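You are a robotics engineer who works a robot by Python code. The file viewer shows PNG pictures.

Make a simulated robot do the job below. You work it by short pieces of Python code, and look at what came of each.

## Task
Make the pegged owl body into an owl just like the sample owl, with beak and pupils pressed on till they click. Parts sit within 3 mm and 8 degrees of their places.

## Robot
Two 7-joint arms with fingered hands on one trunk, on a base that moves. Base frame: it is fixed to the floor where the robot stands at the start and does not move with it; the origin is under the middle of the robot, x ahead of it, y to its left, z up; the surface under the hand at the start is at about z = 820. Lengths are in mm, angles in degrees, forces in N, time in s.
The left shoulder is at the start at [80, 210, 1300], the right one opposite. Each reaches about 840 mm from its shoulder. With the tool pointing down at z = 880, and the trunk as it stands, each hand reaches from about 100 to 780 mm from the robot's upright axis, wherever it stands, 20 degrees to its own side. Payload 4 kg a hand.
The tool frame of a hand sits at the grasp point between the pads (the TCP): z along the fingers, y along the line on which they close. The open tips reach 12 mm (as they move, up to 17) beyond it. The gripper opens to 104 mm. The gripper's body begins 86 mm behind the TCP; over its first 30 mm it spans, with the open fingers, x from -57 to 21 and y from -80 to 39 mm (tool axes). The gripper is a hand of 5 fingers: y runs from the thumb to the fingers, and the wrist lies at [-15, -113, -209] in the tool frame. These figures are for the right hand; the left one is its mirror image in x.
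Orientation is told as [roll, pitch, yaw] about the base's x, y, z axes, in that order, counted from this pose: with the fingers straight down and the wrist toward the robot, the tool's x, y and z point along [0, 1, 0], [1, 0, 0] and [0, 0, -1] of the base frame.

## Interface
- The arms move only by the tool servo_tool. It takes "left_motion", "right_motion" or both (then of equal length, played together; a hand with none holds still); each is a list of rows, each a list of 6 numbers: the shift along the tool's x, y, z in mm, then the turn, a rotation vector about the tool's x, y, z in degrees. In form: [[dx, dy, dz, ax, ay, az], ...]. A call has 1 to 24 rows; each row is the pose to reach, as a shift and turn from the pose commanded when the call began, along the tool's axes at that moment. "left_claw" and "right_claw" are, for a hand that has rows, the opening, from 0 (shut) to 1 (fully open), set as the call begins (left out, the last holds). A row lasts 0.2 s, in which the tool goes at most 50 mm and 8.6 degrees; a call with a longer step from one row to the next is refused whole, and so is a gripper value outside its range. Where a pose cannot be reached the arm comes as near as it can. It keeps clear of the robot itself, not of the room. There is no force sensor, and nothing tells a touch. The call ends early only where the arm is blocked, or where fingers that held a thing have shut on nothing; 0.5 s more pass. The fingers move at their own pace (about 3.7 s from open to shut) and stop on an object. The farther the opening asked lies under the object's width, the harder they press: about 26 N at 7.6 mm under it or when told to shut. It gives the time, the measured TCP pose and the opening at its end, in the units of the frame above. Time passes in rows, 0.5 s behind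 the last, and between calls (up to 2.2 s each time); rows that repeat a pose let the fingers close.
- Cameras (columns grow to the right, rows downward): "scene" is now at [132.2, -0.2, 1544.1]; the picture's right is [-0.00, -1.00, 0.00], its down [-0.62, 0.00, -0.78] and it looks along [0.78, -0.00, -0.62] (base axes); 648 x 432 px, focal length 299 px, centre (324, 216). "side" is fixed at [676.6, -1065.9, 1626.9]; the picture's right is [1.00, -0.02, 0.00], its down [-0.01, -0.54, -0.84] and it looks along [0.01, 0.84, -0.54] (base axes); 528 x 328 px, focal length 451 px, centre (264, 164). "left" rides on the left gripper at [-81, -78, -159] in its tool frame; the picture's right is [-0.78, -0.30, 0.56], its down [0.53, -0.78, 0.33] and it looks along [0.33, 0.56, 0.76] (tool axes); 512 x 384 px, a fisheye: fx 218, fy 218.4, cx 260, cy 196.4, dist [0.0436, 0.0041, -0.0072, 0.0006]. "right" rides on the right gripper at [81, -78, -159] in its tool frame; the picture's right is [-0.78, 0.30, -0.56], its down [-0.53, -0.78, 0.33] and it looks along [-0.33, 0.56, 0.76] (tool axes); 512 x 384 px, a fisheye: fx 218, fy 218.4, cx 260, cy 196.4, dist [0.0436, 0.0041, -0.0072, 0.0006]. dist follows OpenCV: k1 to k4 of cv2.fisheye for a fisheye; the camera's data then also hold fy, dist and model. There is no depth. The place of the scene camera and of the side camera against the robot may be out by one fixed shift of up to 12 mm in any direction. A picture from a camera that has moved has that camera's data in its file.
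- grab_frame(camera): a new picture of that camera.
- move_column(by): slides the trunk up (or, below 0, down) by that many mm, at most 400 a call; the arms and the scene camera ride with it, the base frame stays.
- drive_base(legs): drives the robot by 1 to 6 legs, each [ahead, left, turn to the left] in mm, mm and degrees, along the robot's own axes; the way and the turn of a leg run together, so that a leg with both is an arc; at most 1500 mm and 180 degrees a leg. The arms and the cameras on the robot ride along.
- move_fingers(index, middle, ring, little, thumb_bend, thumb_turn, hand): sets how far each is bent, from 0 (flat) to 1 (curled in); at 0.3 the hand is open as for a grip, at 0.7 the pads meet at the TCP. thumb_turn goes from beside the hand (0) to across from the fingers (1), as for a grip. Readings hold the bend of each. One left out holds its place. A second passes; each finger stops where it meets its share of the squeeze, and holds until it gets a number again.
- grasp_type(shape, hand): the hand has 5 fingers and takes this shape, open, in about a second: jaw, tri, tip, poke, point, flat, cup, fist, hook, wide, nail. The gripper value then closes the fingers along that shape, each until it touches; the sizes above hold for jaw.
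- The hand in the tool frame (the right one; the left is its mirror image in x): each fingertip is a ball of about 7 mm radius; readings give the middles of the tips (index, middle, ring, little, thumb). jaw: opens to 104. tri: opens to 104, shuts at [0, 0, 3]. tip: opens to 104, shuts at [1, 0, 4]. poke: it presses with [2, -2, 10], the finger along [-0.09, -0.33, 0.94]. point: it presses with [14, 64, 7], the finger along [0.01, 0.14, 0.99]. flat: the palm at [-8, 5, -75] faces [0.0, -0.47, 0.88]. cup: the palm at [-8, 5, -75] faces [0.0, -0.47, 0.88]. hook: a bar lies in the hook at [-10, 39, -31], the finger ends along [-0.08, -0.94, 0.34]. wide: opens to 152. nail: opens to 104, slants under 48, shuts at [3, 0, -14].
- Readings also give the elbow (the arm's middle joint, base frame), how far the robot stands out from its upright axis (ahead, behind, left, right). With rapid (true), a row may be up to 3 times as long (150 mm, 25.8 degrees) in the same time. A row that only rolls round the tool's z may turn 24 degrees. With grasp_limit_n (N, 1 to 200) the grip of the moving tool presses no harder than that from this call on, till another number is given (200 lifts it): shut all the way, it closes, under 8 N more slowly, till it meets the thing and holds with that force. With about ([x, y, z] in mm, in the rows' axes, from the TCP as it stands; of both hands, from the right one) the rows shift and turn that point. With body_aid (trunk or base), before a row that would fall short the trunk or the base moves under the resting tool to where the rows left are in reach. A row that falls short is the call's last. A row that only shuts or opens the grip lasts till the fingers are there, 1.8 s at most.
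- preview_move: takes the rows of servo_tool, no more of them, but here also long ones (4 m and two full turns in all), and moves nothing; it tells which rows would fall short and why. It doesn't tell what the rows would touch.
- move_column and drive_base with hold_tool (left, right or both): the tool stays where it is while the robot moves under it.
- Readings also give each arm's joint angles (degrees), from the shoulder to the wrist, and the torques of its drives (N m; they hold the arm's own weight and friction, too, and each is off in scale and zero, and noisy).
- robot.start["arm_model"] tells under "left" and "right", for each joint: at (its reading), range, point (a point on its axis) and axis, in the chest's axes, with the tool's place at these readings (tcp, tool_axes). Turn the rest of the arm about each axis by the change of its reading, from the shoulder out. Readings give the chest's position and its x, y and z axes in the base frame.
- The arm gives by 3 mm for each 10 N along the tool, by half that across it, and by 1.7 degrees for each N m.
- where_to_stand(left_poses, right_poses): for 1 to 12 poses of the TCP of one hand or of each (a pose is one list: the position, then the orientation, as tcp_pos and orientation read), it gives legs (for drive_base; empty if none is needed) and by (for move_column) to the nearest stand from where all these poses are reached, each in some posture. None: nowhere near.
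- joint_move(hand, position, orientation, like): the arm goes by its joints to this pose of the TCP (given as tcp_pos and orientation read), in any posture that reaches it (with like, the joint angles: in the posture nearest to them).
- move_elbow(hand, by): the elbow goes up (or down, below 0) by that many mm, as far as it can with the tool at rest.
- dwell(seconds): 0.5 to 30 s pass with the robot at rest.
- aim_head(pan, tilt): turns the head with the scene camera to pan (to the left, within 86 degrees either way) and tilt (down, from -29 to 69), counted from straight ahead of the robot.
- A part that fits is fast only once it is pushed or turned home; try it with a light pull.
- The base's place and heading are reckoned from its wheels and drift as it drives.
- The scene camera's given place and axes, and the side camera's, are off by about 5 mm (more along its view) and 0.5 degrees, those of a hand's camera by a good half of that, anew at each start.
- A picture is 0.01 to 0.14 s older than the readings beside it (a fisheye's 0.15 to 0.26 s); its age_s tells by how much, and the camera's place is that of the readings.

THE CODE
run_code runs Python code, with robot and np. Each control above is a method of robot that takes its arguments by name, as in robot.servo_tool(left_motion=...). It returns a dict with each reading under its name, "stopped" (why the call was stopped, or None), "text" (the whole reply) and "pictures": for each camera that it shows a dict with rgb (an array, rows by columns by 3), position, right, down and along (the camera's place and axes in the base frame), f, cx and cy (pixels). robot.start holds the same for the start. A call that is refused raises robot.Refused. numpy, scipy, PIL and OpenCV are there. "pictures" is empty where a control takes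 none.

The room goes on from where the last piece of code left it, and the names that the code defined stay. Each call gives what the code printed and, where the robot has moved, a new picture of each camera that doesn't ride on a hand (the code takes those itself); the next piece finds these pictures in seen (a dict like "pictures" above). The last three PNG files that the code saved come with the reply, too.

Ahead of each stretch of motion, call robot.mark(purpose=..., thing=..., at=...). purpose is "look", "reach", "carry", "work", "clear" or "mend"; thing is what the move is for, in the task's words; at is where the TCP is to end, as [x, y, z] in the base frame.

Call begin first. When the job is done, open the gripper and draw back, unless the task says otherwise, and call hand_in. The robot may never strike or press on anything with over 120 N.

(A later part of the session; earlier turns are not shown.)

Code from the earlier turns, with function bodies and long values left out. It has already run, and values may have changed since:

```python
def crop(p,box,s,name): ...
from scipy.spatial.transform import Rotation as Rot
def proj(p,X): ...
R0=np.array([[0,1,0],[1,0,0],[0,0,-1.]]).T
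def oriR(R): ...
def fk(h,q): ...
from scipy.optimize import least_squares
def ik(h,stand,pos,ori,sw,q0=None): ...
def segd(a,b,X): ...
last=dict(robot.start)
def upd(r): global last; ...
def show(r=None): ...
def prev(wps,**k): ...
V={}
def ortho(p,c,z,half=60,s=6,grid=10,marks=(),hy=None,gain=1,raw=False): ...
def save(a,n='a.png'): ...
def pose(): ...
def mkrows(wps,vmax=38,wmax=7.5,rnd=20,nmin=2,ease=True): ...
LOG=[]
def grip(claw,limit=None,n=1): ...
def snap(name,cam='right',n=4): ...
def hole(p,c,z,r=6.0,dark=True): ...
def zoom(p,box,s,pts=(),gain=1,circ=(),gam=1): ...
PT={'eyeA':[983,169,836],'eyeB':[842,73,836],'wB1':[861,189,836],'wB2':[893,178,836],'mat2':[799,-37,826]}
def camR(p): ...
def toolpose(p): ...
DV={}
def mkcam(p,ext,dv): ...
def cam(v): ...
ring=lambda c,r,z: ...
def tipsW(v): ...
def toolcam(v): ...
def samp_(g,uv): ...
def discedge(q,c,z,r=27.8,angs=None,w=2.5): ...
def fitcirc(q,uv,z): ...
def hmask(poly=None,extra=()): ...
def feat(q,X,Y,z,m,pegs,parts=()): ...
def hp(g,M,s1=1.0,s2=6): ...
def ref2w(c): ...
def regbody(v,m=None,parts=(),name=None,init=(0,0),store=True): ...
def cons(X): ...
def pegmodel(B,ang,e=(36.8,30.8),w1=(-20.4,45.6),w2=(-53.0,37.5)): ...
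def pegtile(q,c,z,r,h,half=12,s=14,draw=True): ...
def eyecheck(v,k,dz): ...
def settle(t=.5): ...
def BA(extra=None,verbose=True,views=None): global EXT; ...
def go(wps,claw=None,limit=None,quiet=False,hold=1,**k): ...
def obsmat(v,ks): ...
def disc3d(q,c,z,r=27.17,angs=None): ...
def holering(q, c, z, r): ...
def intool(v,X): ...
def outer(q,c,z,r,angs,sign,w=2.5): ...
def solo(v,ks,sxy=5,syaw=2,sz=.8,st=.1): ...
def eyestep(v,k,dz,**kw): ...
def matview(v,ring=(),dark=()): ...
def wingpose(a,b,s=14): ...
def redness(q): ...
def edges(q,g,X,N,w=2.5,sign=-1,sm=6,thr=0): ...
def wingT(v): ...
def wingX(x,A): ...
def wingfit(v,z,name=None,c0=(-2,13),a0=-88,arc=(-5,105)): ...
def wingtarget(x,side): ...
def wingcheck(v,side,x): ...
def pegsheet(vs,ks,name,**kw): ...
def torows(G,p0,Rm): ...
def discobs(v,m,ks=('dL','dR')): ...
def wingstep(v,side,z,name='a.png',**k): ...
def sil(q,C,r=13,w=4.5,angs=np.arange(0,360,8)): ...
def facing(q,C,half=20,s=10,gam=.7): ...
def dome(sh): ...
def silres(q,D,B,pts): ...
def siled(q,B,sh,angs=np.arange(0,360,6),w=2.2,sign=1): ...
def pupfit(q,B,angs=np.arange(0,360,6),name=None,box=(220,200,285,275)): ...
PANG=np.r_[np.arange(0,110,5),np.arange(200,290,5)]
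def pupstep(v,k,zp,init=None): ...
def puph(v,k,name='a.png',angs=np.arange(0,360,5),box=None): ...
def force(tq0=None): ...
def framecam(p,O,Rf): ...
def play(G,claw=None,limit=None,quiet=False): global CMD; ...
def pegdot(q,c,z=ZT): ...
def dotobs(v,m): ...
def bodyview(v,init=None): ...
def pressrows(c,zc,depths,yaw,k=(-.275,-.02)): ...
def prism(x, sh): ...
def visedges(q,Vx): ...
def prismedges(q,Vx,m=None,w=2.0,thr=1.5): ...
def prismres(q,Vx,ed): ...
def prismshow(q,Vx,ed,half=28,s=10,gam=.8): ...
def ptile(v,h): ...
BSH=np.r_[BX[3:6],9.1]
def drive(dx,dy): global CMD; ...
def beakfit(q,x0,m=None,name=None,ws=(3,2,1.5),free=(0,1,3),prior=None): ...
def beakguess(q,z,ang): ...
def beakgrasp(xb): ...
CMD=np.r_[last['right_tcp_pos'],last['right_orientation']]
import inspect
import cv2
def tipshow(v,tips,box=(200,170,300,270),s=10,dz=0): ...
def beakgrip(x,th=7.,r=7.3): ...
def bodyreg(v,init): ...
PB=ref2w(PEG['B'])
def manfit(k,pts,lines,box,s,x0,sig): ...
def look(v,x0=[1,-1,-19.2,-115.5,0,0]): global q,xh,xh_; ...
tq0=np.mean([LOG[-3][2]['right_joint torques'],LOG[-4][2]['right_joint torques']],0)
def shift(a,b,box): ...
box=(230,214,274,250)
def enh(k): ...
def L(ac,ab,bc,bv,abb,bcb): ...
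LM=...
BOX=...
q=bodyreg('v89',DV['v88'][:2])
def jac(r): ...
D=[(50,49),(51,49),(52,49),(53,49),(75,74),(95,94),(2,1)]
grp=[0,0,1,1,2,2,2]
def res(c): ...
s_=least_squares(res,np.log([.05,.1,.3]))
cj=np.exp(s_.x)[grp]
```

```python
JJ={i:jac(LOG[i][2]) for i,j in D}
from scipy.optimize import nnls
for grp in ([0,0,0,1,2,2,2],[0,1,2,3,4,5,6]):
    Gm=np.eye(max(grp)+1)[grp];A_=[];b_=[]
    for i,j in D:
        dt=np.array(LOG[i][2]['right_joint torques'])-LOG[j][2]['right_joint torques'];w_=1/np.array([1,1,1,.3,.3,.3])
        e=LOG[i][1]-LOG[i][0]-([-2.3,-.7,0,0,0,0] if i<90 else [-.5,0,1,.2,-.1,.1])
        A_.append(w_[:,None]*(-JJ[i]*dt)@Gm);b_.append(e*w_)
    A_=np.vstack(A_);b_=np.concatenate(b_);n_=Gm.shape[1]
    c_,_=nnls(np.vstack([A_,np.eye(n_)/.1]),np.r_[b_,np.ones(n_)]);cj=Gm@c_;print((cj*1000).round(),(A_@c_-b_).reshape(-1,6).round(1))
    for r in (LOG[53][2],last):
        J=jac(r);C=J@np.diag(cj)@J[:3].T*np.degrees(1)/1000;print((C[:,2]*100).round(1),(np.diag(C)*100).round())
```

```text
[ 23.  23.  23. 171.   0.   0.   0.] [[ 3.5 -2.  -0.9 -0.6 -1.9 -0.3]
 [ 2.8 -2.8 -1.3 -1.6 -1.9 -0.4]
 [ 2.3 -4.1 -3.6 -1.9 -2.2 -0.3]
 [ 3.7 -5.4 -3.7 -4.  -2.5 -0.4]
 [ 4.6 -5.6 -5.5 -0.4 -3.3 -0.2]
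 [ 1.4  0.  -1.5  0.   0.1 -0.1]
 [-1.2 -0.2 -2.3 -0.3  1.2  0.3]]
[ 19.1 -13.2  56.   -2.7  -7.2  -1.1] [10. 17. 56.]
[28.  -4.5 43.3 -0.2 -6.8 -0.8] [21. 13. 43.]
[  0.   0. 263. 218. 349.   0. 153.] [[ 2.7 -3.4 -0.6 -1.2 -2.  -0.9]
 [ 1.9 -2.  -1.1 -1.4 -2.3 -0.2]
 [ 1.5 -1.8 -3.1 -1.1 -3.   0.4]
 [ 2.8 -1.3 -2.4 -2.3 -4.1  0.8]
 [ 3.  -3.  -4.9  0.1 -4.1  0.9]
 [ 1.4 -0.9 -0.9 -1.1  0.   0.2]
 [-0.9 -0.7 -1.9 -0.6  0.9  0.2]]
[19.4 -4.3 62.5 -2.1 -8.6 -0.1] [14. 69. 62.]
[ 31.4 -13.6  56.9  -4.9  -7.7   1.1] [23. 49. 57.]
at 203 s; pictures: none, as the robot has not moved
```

```python
robot.mark(purpose='work',thing='beak',at=[866.4,-185.1,869.])
play(pressrows((867.3,-185.9),869.5,[0,0,1,2.5,4.5,6.5,8],-73.7,k=(-.25,.05)),claw=0,limit=16)
print(force(tq0),last['right_bend'])
snap('v90',n=8);q=bodyreg('v90',DV['v89'][:2]);print('T',q['T'],oriR(q['R']),R0@intool('v90',np.r_[PB[:2],858.4]))
for n,b in BOX.items(): print(n,shift('v89','v90',b))
enh('v90').save('a.png')
```

```text
t 204.2 stop None pos [865.5, -184.4, 867.4] ori [0.3, -0.5, -73.6] w 10.6 elbow [515.7, -59.9, 1088.2] q [26.2, 23.9, 25.1, 61.9, -46.7, -73.1, 78.4] tq [0.11, 10.0, -0.42, 3.09, -0.2, 0.03, 0.08] chest [215.4, -12.7, 1369.4]
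  cmd [ 865.3 -185.5  861.5    0.     0.   -73.7] err [ 0.2  1.1  5.9  0.3 -0.5  0.1] tips [[10.0, 10.0, 4.4], [-9.6, 12.4, 3.9], [0.8, -13.6, 3.3]]
[ 0.28 -0.19 -7.92] [0.68, 0.66, 1.0, 1.0, 0.65, 1.0]
v90 reg [ 0.11  1.16 -0.72 -1.13] ncc 0.768 n 2685
dL [-1.21  1.13] 27.32 (np.float64(0.1), 57); dR [-0.4   0.77] 27.14 (np.float64(0.13), 29); 
L1 [-1.31  1.54]; L2 [-1.16  1.69]; 
solo v90 [-1.01 -4.72 -0.99  0.05  0.18 -0.1 ] cost 21.6 4 T-cmd [-1.27 -3.91  5.11]
v90 reg [-0.29  0.14  0.36 -0.08] ncc 0.868 n 2733
dL [-0.34 -0.21] 27.14 (np.float64(0.09), 57); dR [ 0.48 -0.08] 26.92 (np.float64(0.13), 29); 
L1 [-0.1   0.07]; L2 [0.18 0.25]; 
solo v90 [-1.01 -4.71 -0.96  0.04  0.18 -0.12] cost 22.7 4 T-cmd [-1.27 -3.9   5.15]
T [ 864.03 -189.4   866.65] [  0.2   -0.43 -73.6 ] [-0.45  0.64 -8.24]
Bbot [ 0.88 -1.18 -0.16]
Btop [ 1.29 -0.92 -0.15]
A [ 0.24  0.   -0.01]
index [-0.04  0.38  0.03]
middle [ 0.27  0.33 -0.1 ]
thumb [-0.31 -1.98 -0.03]
at 204 s; pictures: scene, side, a.png
```

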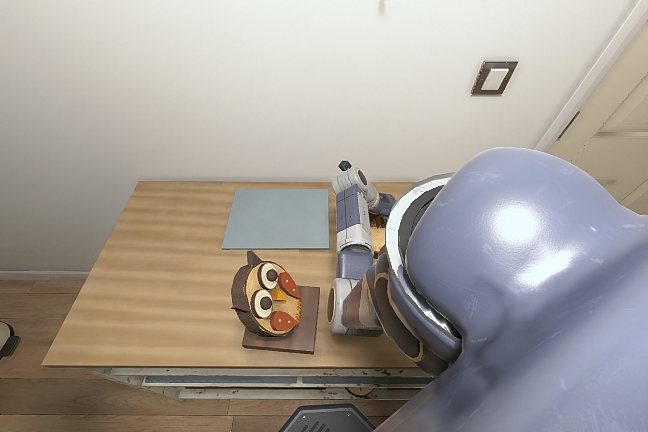

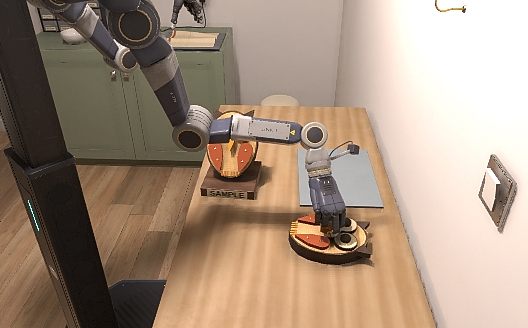

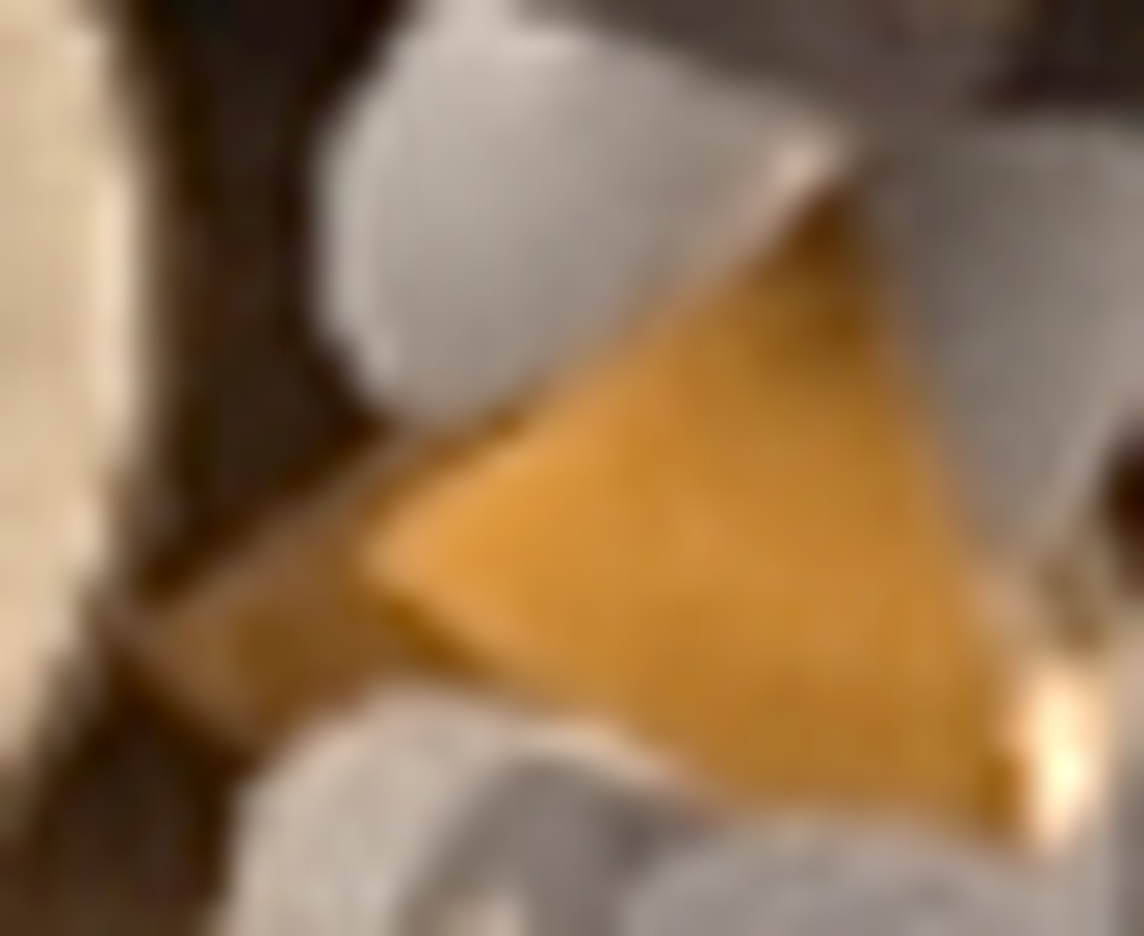

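```python
LM['v89']=L([(865,250),(935,490),(975,610),(1050,840)],[(775,240),(570,405),(445,515)],[(420,645),(510,712)],[(250,645)],[(200,600),(370,445)],[(165,722),(245,778)])
LM['v90']=L([(875,260),(945,490),(985,610),(1045,810)],[(775,240),(570,385),(445,470)],[(420,605),(490,668)],[],[(200,565),(370,450)],[(165,688),(235,742)])
def worldfit(k,sig=(.3,.3,5,10,2,2)):
    qw=cam(k);U=lambda p:np.array(box[:2])+np.array(p)/26-.5;x0=np.r_[PB[:2],851,170.7,0,0]
    def f(x):
        P=proj(qw,prism(x,BSH));r=[]
        for i,j,p,w in LM[k]:
            d=P[j]-P[i];n=np.array([-d[1],d[0]])/np.linalg.norm(d);r.append((U(p)-P[i])@n/w)
        return np.r_[r,(x-x0)/sig]
    s_=least_squares(f,x0);print(k,s_.x,np.sqrt(np.diag(np.linalg.inv(s_.jac.T@s_.jac))),s_.fun.round(1));return s_.x
for k in ('v89','v90'): worldfit(k)
e_=PT['dL']-PT['dR'];print(np.degrees(np.arctan2(e_[1],e_[0]))+90);e_=PT['tL1']-PT['tR1'];print(np.degrees(np.arctan2(e_[1],e_[0]))+90)
```

```text
v89 [ 864.82 -188.82  852.73  170.89   -0.02   -1.47] [0.21 0.28 0.49 0.74 0.77 0.81] [-1.2 -0.1 -0.1 -0.  -0.8  0.5  0.6 -0.3  0.   1.   0.7  1.5  0.9  0.9  0.8  0.1  0.3  0.  -0.  -0.7]
v90 [ 864.35 -188.65  850.55  167.48    0.     -0.54] [0.2  0.28 0.49 0.91 0.78 0.87] [ 0.5  0.1 -0.5 -0.7 -1.3 -0.2  0.7 -0.5  0.4  0.9 -0.5  0.8  0.7 -0.7  0.6 -0.1 -0.3  0.  -0.3]
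170.54715122961625
170.50874724651783
at 204 s; pictures: none, as the robot has not moved
```

```python
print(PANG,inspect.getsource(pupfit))
for v,k in (('v45','ER'),('v46','ER'),('v47','ER'),('v48','ER'),('v49','ER'),('v50','ER'),('v51','ER'),('v52','ER'),('v53','ER'),('v54','ER'),('v65','EL'),('v66','EL'),('v67','EL'),('v68','EL'),('v70','EL')):
    try: puph(v,k,'t.png');print('   T',cam(v)['T'])
    except Exception as e_: print(v,repr(e_))
crop(V['v90'],(130,110,370,370),4,'t.png')
```

```text
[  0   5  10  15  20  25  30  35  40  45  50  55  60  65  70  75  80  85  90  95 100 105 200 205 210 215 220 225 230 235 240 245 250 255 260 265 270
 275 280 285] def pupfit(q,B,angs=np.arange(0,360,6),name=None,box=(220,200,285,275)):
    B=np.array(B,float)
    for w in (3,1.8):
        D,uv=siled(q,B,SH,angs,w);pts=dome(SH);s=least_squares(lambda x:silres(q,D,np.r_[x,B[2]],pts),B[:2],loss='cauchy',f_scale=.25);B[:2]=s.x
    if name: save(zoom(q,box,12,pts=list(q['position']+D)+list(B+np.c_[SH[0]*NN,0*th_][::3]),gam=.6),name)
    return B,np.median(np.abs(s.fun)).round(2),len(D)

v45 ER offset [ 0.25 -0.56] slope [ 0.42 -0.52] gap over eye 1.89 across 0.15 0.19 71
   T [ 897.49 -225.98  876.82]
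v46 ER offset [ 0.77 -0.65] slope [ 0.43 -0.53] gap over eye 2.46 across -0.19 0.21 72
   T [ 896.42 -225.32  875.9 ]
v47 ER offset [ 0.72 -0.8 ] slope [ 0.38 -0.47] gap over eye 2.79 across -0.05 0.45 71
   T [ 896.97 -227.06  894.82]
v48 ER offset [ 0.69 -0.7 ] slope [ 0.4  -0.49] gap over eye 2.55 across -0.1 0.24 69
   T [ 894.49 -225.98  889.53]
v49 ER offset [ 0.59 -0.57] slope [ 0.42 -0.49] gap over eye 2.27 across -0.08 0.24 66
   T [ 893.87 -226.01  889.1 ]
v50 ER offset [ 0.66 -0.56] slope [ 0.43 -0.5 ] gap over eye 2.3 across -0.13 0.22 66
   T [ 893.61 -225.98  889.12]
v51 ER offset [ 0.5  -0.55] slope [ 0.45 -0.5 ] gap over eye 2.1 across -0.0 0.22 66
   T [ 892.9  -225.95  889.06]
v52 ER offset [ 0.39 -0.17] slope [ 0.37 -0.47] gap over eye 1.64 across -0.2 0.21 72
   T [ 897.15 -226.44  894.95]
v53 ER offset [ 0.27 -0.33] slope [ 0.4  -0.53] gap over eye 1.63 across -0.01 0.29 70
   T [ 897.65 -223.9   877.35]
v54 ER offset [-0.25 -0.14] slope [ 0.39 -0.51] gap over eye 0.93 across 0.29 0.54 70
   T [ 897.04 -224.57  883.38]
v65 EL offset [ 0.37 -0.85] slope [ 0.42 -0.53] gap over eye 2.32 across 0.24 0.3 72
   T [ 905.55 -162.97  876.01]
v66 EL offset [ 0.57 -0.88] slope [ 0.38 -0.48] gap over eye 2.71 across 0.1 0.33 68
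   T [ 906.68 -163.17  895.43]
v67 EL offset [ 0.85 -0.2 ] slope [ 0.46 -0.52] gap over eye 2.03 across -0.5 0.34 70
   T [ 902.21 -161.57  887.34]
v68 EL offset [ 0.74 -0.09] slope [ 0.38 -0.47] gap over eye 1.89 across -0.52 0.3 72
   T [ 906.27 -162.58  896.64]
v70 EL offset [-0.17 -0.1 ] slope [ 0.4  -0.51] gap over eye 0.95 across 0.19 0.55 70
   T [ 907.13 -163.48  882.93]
at 204 s; pictures: t.png
```

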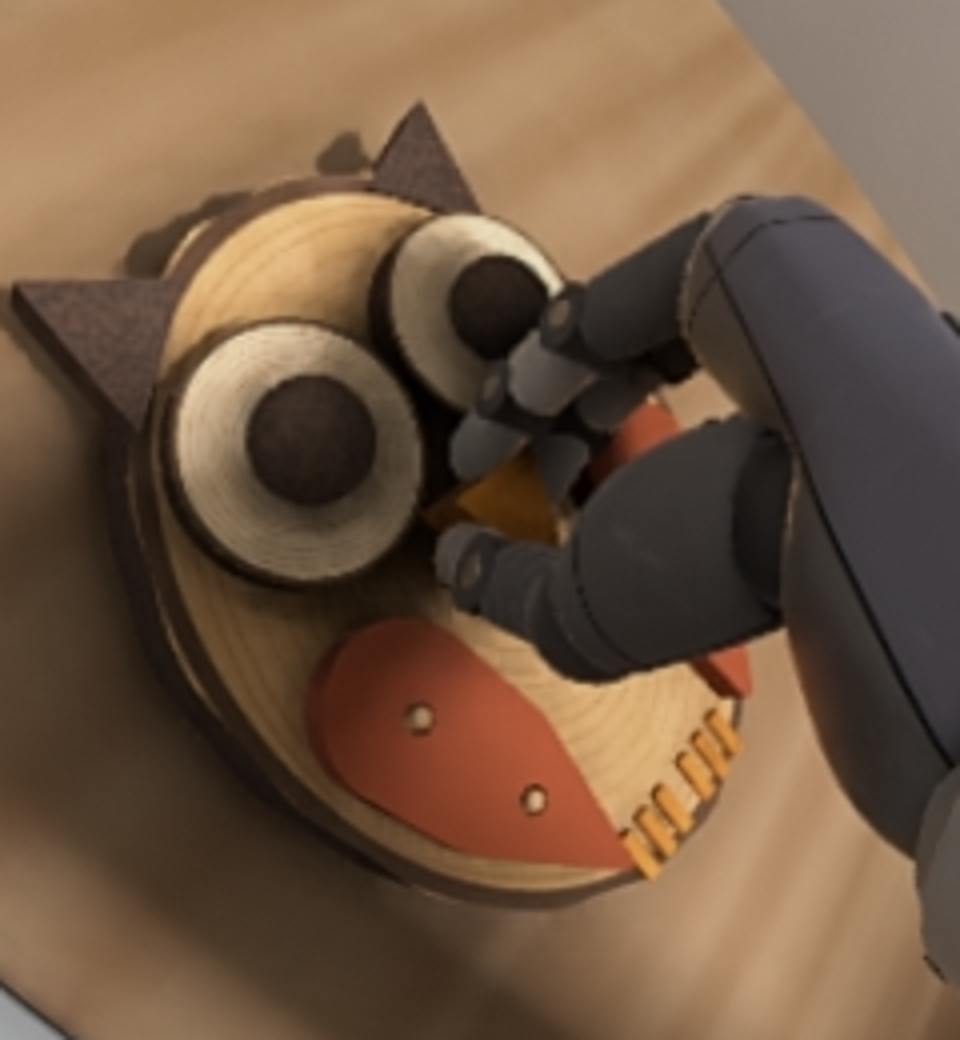

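```python
play([[866.0,-185.6,864,0,0,-73.2],[866.6,-185.7,866.3,0,0,-72],[867.0,-185.7,867.8,0,0,-71.0],[867.2,-185.6,869.3,0,0,-70.9],[867.2,-185.6,870.8,0,0,-70.9]],claw=0,limit=4)
print(force(tq0),last['right_bend'])
snap('v91',n=8);q=bodyreg('v91',DV['v90'][:2]);print('T',q['T'],oriR(q['R']),R0@intool('v91',np.r_[PB[:2],858.4]))
for n,b in BOX.items(): print(n,shift('v90','v91',b))
enh('v91').save('a.png')
```

```text
t 206.3 stop None pos [867.3, -184.3, 871.6] ori [0.1, -0.1, -71.0] w 10.5 elbow [514.2, -62.7, 1087.2] q [26.2, 23.1, 25.0, 64.0, -45.2, -72.8, 75.0] tq [0.83, 13.01, -0.66, 5.7, -0.95, 0.2, 0.05] chest [217.3, -12.1, 1371.2]
  cmd [ 867.2 -185.6  870.8    0.     0.   -70.9] err [ 0.1  1.3  0.8  0.1 -0.1 -0.1] tips [[10.0, 10.0, 4.4], [-8.8, 13.3, 6.0], [-1.1, -15.3, 2.7]]
[ 0.06 -1.06 -1.11] [0.68, 0.65, 1.0, 1.0, 0.65, 1.0]
v91 reg [ 1.16 -0.55 -0.04 -0.43] ncc 0.872 n 2871
dL [ 0.82 -0.59] 27.0 (np.float64(0.12), 60); dR [ 1.24 -0.42] 27.19 (np.float64(0.13), 28); 
L1 [ 1.13 -0.87]; L2 [ 1.73 -0.67]; 
solo v91 [-1.92 -3.61  1.01  0.05  0.1  -0.11] cost 6.3 4 T-cmd [-2.23 -2.95  0.74]
v91 reg [-0.01  0.25  0.42 -0.03] ncc 0.869 n 2834
dL [-0.13  0.  ] 27.15 (np.float64(0.1), 60); dR [ 0.16 -0.1 ] 27.3 (np.float64(0.13), 28); 
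L1 [-0.13 -0.08]; L2 [0.22 0.16]; 
solo v91 [-1.92 -3.61  1.01  0.05  0.1  -0.12] cost 6.6 4 T-cmd [-2.23 -2.95  0.75]
T [ 864.97 -188.55  871.55] [  0.06  -0.09 -71.22] [  0.12  -0.49 -13.15]
Bbot [-1.72  1.37  0.31]
Btop [1.16 1.45 0.07]
A [-0.07 -0.21 -0.08]
index [ 0.05 -0.5  -0.14]
middle [-0.19 -0.48  0.03]
thumb [ 1.21  1.7  -0.09]
at 206 s; pictures: scene, side, a.png
```

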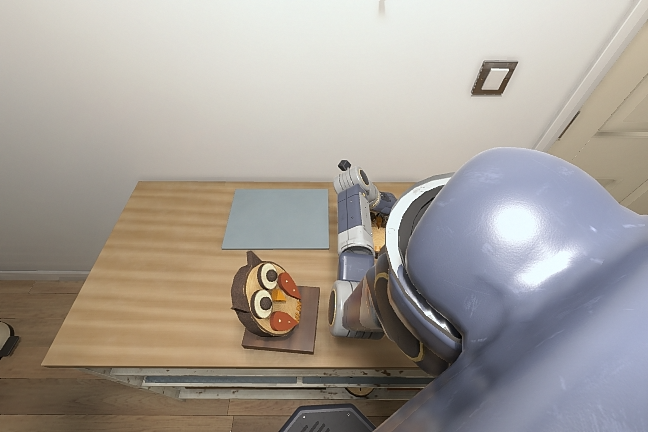

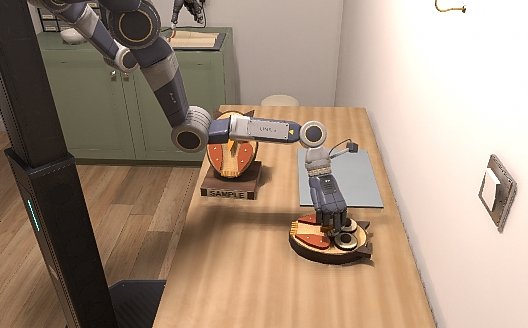

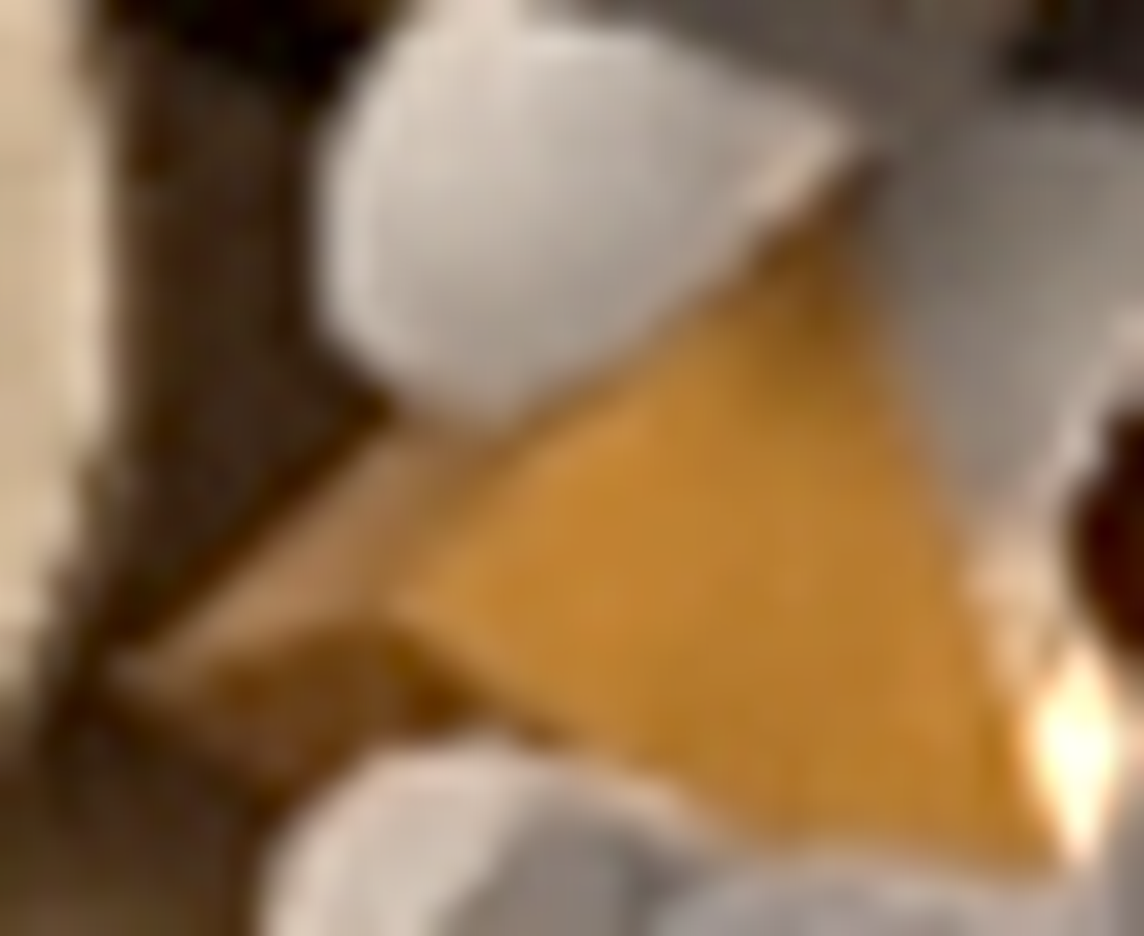

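```python
LM['v91']=L([(868,250),(940,490),(980,610),(1060,840)],[(775,240),(570,400),(450,515)],[(420,640),(510,705)],[(250,645)],[(200,602),(370,447)],[(165,715),(245,772)])
x=worldfit('v91')
yw=-70.9-(x[3]-170.7);print(yw)
play([[867.2,-185.7,869.8,0,0,(-70.9+yw)/2],[867.2,-185.8,868.8,0,0,yw],[867.1,-185.8,868.2,0,0,yw]])
print(force(tq0),last['right_bend'])
snap('v92',n=8);q=bodyreg('v92',DV['v91'][:2]);print('T',q['T'],oriR(q['R']),R0@intool('v92',np.r_[PB[:2],858.4]))
for n,b in BOX.items(): print(n,shift('v89','v92',b))
enh('v92').save('a.png')
```

```text
v91 [ 864.48 -188.68  853.59  174.03   -0.02   -1.61] [0.2  0.28 0.5  0.74 0.78 0.81] [-1.1  0.   0.1 -0.2 -1.2  0.9  0.6 -0.3 -0.   0.9  0.5  0.7  1.   1.2 -0.3  0.5  0.5  0.3 -0.  -0.8]
-74.22649047460476
t 207.1 stop None pos [866.4, -185.1, 869.4] ori [0.1, -0.1, -74.2] w 9.9 elbow [519.6, -63.2, 1088.0] q [26.4, 24.5, 25.3, 61.9, -46.5, -73.9, 78.1] tq [1.31, 12.66, -0.38, 4.55, -1.04, 0.05, 0.07] chest [216.9, -11.6, 1371.3]
  cmd [ 867.1  -185.8   868.2     0.      0.    -74.23] err [-0.7   0.7   1.2   0.1  -0.1   0.03] tips [[10.0, 10.0, 4.4], [-8.8, 13.3, 6.0], [0.6, -14.4, 3.2]]
[ 0.06 -2.21 -3.39] [0.68, 0.65, 0.99, 1.0, 0.66, 1.0]
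v92 reg [ 1.3  -0.37  1.3   0.06] ncc 0.868 n 2776
dL [ 1.34 -0.65] 27.4 (np.float64(0.11), 60); dR [ 1.62 -1.35] 27.53 (np.float64(0.15), 29); 
L1 [ 1.18 -0.35]; L2 [ 1.18 -0.15]; 
solo v92 [-3.53 -3.58 -1.18  0.08  0.11  0.06] cost 8.9 4 T-cmd [-2.89 -3.81  1.21]
v92 reg [-0.    0.21  0.42 -0.13] ncc 0.867 n 2764
dL [-0.21 -0.02] 27.19 (np.float64(0.11), 60); dR [ 0.28 -0.18] 27.28 (np.float64(0.17), 29); 
L1 [-0.04 -0.  ]; L2 [0.14 0.16]; 
solo v92 [-3.55 -3.57 -1.17  0.08  0.12  0.04] cost 9.5 4 T-cmd [-2.91 -3.8   1.22]
T [ 864.19 -189.6   869.42] [  0.08  -0.06 -74.03] [ -0.64   0.55 -11.02]
Bbot [-0.32 -0.34 -0.07]
Btop [-0.4  -0.32 -0.04]
A [-0.58 -0.01 -0.09]
index [-0.42 -0.34 -0.02]
middle [ 0.17  0.25 -0.08]
thumb [-0.03 -0.07 -0.  ]
at 207 s; pictures: scene, side, a.png
```

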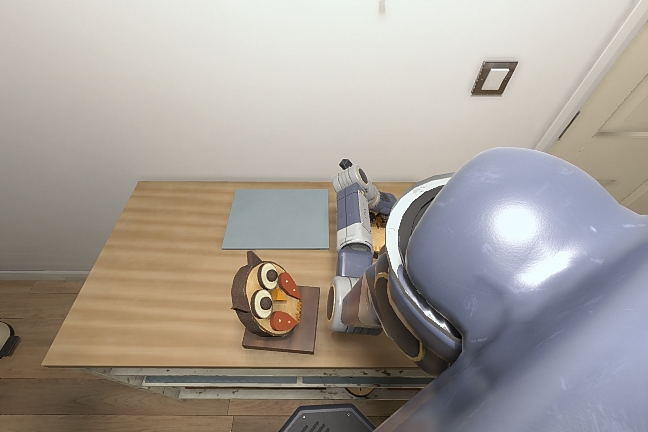

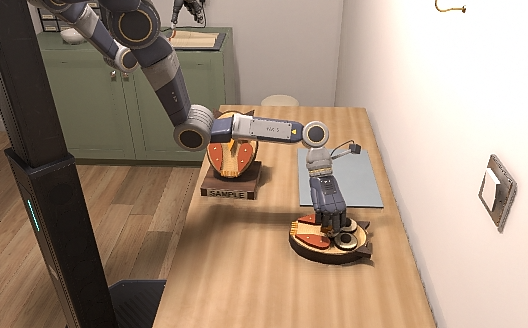

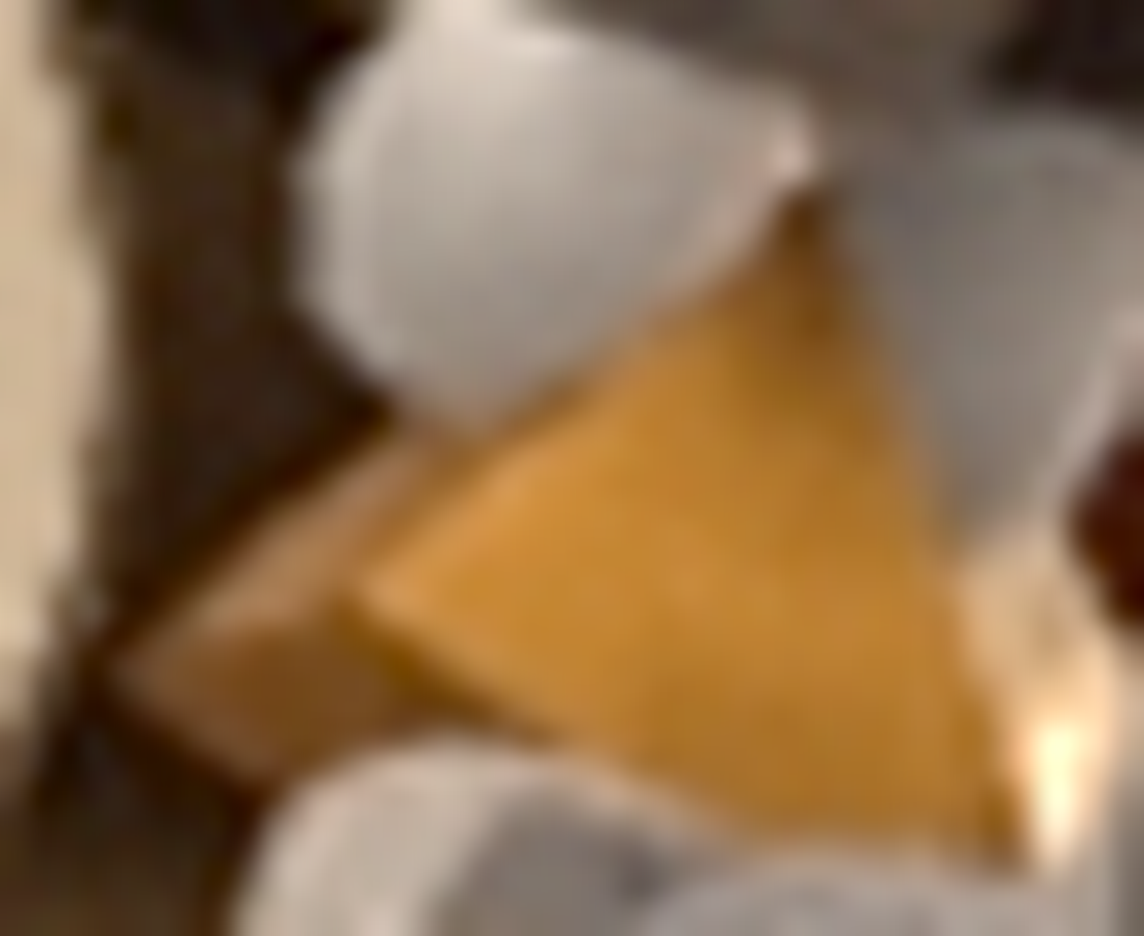

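```python
robot.mark(purpose='reach',thing='beak',at=[864.,-182.,888.])
play([[867.3,-185.6,z_,0,0,yw] for z_ in (868.8,871,875,880.5,886)]+[[866,-184,888.5,0,0,yw],[864.8,-182.3,888.5,0,0,yw]],claw=.16,limit=9)
snap('v93',n=8);q=bodyreg('v93',DV['v92'][:2]);print('T',q['T'],oriR(q['R']),R0@intool('v93',np.r_[PB[:2],867]))
save(prismshow(q,prism(np.r_[PB[:2],850.6,170.6,0,0],BSH),[],half=32,s=16,gam=.55),'a.png')
```

```text
t 210.0 stop None pos [863.6, -182.4, 888.1] ori [0.0, 0.0, -74.2] w 15.5 elbow [516.7, -61.5, 1086.7] q [25.3, 24.1, 25.3, 66.2, -45.7, -77.3, 76.1] tq [-0.05, 14.7, -1.01, 5.51, -1.05, 0.17, 0.11] chest [217.3, -12.1, 1371.2]
  cmd [ 864.8  -182.3   888.5     0.      0.    -74.23] err [-1.2  -0.1  -0.4   0.    0.    0.03] tips [[8.9, 16.0, 3.7], [-8.9, 14.8, 3.9], [0.2, -16.6, 4.1]]
v93 reg [-0.5   0.01  0.25 -1.1 ] ncc 0.797 n 3066
dL [-1.38  0.07] 27.34 (np.float64(0.12), 60); dR [-0.69 -0.36] 27.31 (np.float64(0.09), 36); 
L1 [-1.81  0.1 ]; L2 [-1.4   0.44]; 
solo v93 [-2.45 -4.11 -1.04  0.03  0.14 -0.19] cost 16.5 4 T-cmd [-3.08 -4.25 -0.74]
v93 reg [-0.04 -0.03  0.47 -0.4 ] ncc 0.817 n 3049
dL [-0.21 -0.11] 27.17 (np.float64(0.12), 60); dR [ 0.38 -0.13] 27.13 (np.float64(0.08), 36); 
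L1 [-0.26 -0.1 ]; L2 [0.27 0.33]; 
solo v93 [-2.45 -4.11 -1.03  0.03  0.14 -0.2 ] cost 17.2 4 T-cmd [-3.08 -4.26 -0.73]
T [ 861.72 -186.56  887.77] [ -0.07  -0.06 -74.36] [  2.95   2.15 -20.77]
at 210 s; pictures: scene, side, a.png
```

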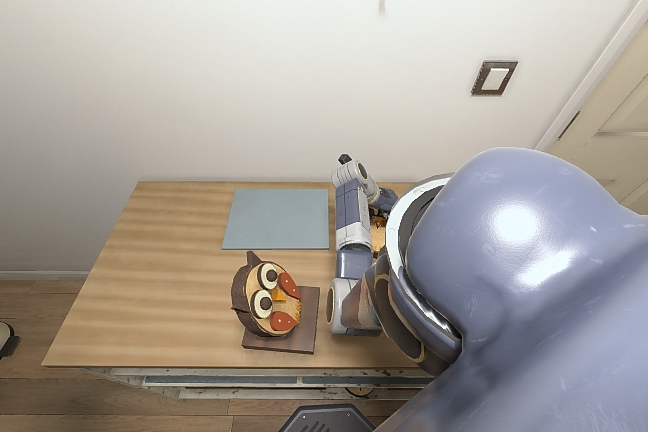

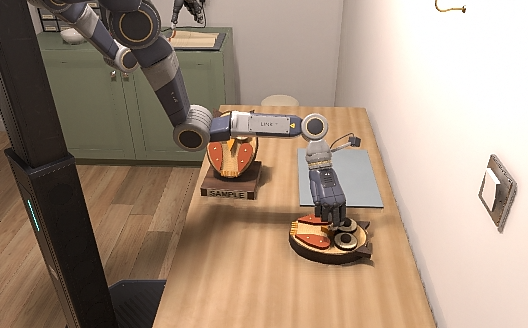

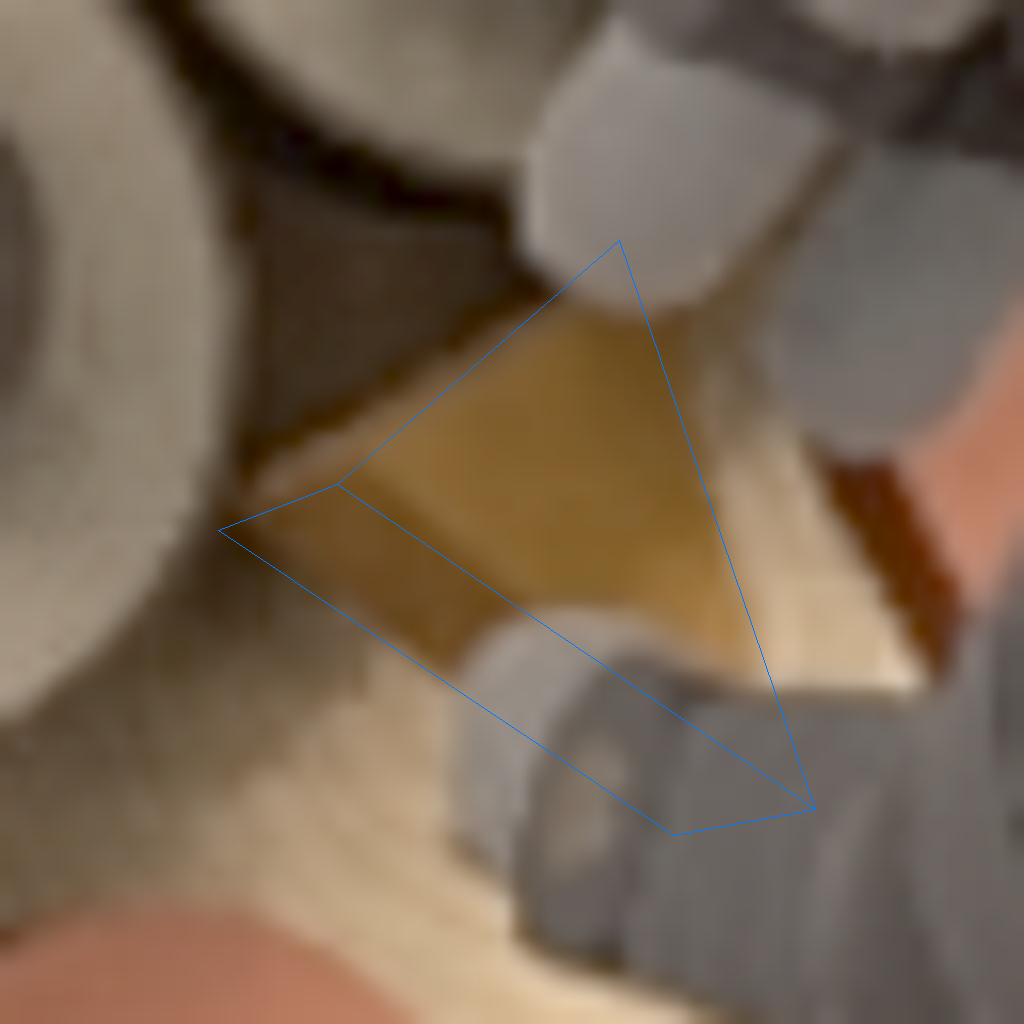

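```python
u=proj(q,prism(np.r_[PB[:2],850.6,170.6,0,0],BSH).mean(0)).astype(int);print(u)
box=(u[0]-22,u[1]-19,u[0]+22,u[1]+17);enh('v93').save('a.png')
m=np.ones((384,512),np.uint8);b0=u-32
cv2.fillPoly(m,[(np.array([[430,900],[430,680],[480,610],[560,580],[660,610],[740,665],[1000,665],[1000,1000]])/16+b0).round().astype(np.int32)],0)
cv2.fillPoly(m,[(np.array([[500,200],[530,300],[600,335],[700,335],[900,100],[600,0]])/16+b0).round().astype(np.int32)],0)
x=beakfit(q,np.r_[PB[:2],851.5,166,0,0],m,'b.png',ws=(2,1.5,1.2),free=(0,1,2,3),prior=[.3,.3,3,10])
```

```text
[243 238]
beak [ 866.26 -186.68  856.46  164.39    0.      0.  ] med 0.15 61
at 210 s; pictures: a.png, b.png
```

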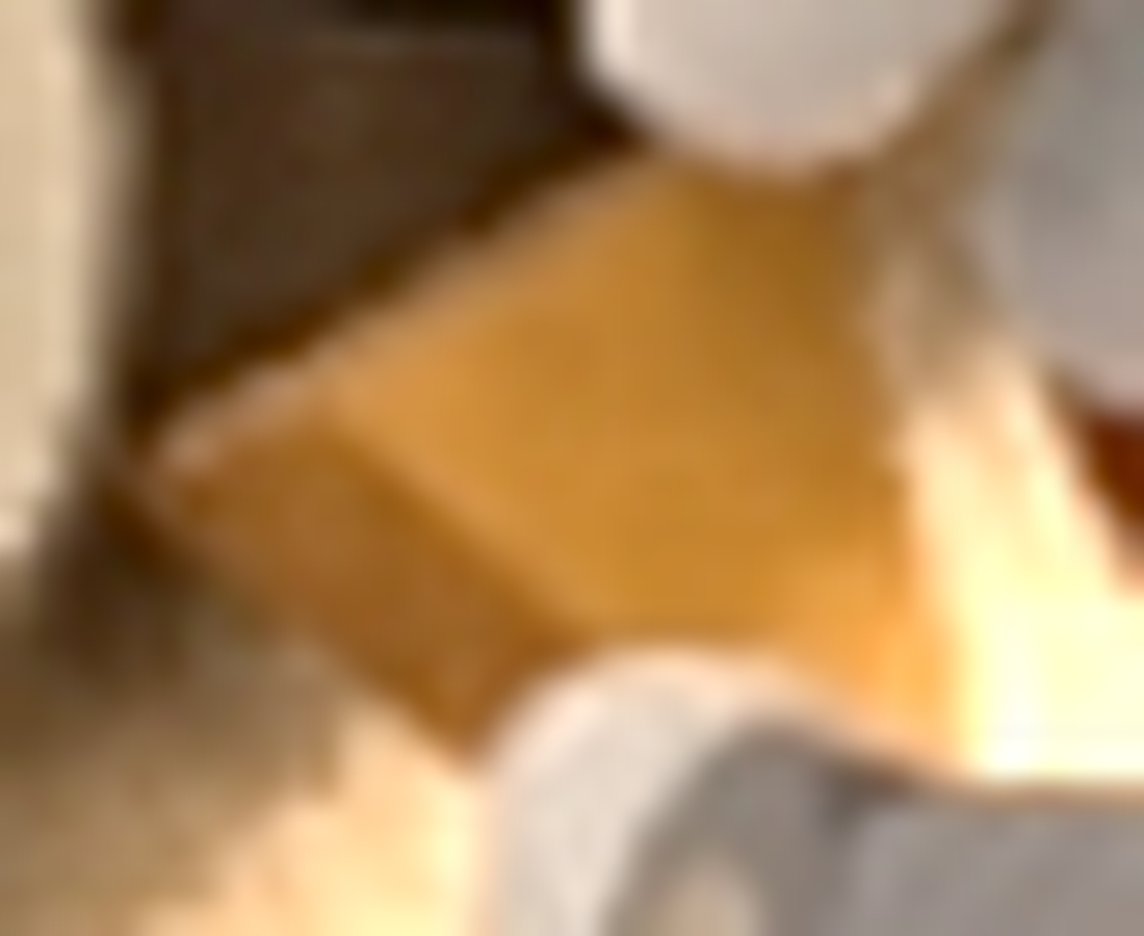

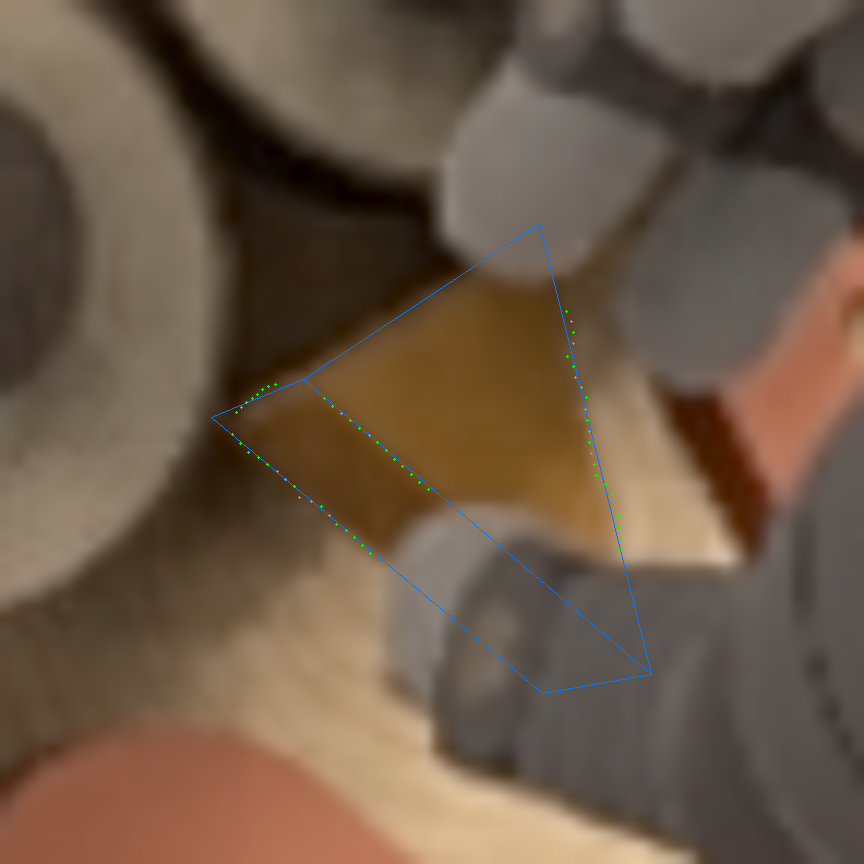

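```python
LM['v93']=L([(862,230),(895,400),(920,540),(965,730)],[(600,212),(400,345)],[(350,440),(450,525),(540,605)],[(240,440)],[(250,378),(400,283)],[(200,550),(330,660),(440,752)])
x=worldfit('v93');x=worldfit('v93',(.3,.3,5,10,.01,.01))
```

```text
v93 [ 864.57 -188.79  852.47  164.48   -1.19   -1.59] [0.2  0.27 0.57 0.8  0.77 0.9 ] [-1.2 -0.4  0.5  0.3  0.4  0.5  0.  -0.1  0.1  1.   0.5  0.1  0.3  0.3  0.1  0.   0.2  0.3 -0.6 -0.6 -0.8]
v93 [ 864.35 -188.65  852.23  164.57   -0.     -0.  ] [0.18 0.26 0.49 0.76 0.01 0.01] [-2.  -0.8  0.5  0.9 -0.5 -0.4  0.3  0.4  0.9  1.2  1.2  0.8 -0.3 -0.2 -0.1 -0.7  0.6  0.2 -0.6 -0.  -0. ]
at 210 s; pictures: none, as the robot has not moved
```

```python
tgt=np.r_[865.1,-181.6,885.3,0,0,-79.5]
s_=np.array([.15,.4,.7,.9,1,1]);G=CMD+s_[:,None]*(tgt-CMD);G[:,2]=[888.5,888.3,887.8,886.8,885.8,885.3]
play(G,claw=0,limit=26)
snap('v94',n=8);q=bodyreg('v94',DV['v93'][:2]);print('T',q['T'],oriR(q['R']),R0@intool('v94',np.r_[PB[:2],868.8]));print(force(tq0))
save(prismshow(q,prism(np.r_[PB[:2],852.4,164.5,0,0],BSH),[],half=32,s=16,gam=.55),'a.png')
```

```text
t 211.7 stop None pos [864.2, -181.4, 886.0] ori [0.2, -0.3, -79.4] w 0.0 elbow [525.9, -60.5, 1090.9] q [25.2, 26.2, 25.6, 62.9, -47.7, -79.4, 81.5] tq [0.42, 14.19, -0.95, 5.66, -1.02, 0.19, 0.04] chest [217.4, -12.0, 1371.2]
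  cmd [ 865.1 -181.6  885.3    0.     0.   -79.5] err [-0.9  0.2  0.7  0.2 -0.3  0.1] tips [[9.2, 3.1, 4.3], [-8.8, 3.3, 3.3], [-0.2, -4.6, 1.8]]
v94 reg [ 1.01  0.59  0.7  -0.11] ncc 0.85 n 2769
dL [0.79 0.55] 27.22 (np.float64(0.13), 60); dR [1.52 0.29] 27.21 (np.float64(0.12), 36); 
L1 [0.69 0.59]; L2 [1.03 0.83]; 
solo v94 [-3.56 -4.9  -0.49  0.03  0.13 -0.16] cost 13.8 4 T-cmd [-2.78 -3.49 -0.25]
v94 reg [ 0.07  0.04  0.22 -0.58] ncc 0.852 n 2818
dL [-0.25 -0.12] 27.14 (np.float64(0.12), 60); dR [ 0.37 -0.13] 27.09 (np.float64(0.12), 37); 
L1 [-0.16 -0.04]; L2 [0.21 0.28]; 
solo v94 [-3.56 -4.89 -0.48  0.03  0.13 -0.16] cost 14.2 4 T-cmd [-2.78 -3.48 -0.23]
T [ 862.32 -185.08  885.07] [  0.09  -0.2  -79.49] [  4.05   1.5  -16.28]
[-0.26 -0.33  0.18]
at 212 s; pictures: scene, side, a.png
```

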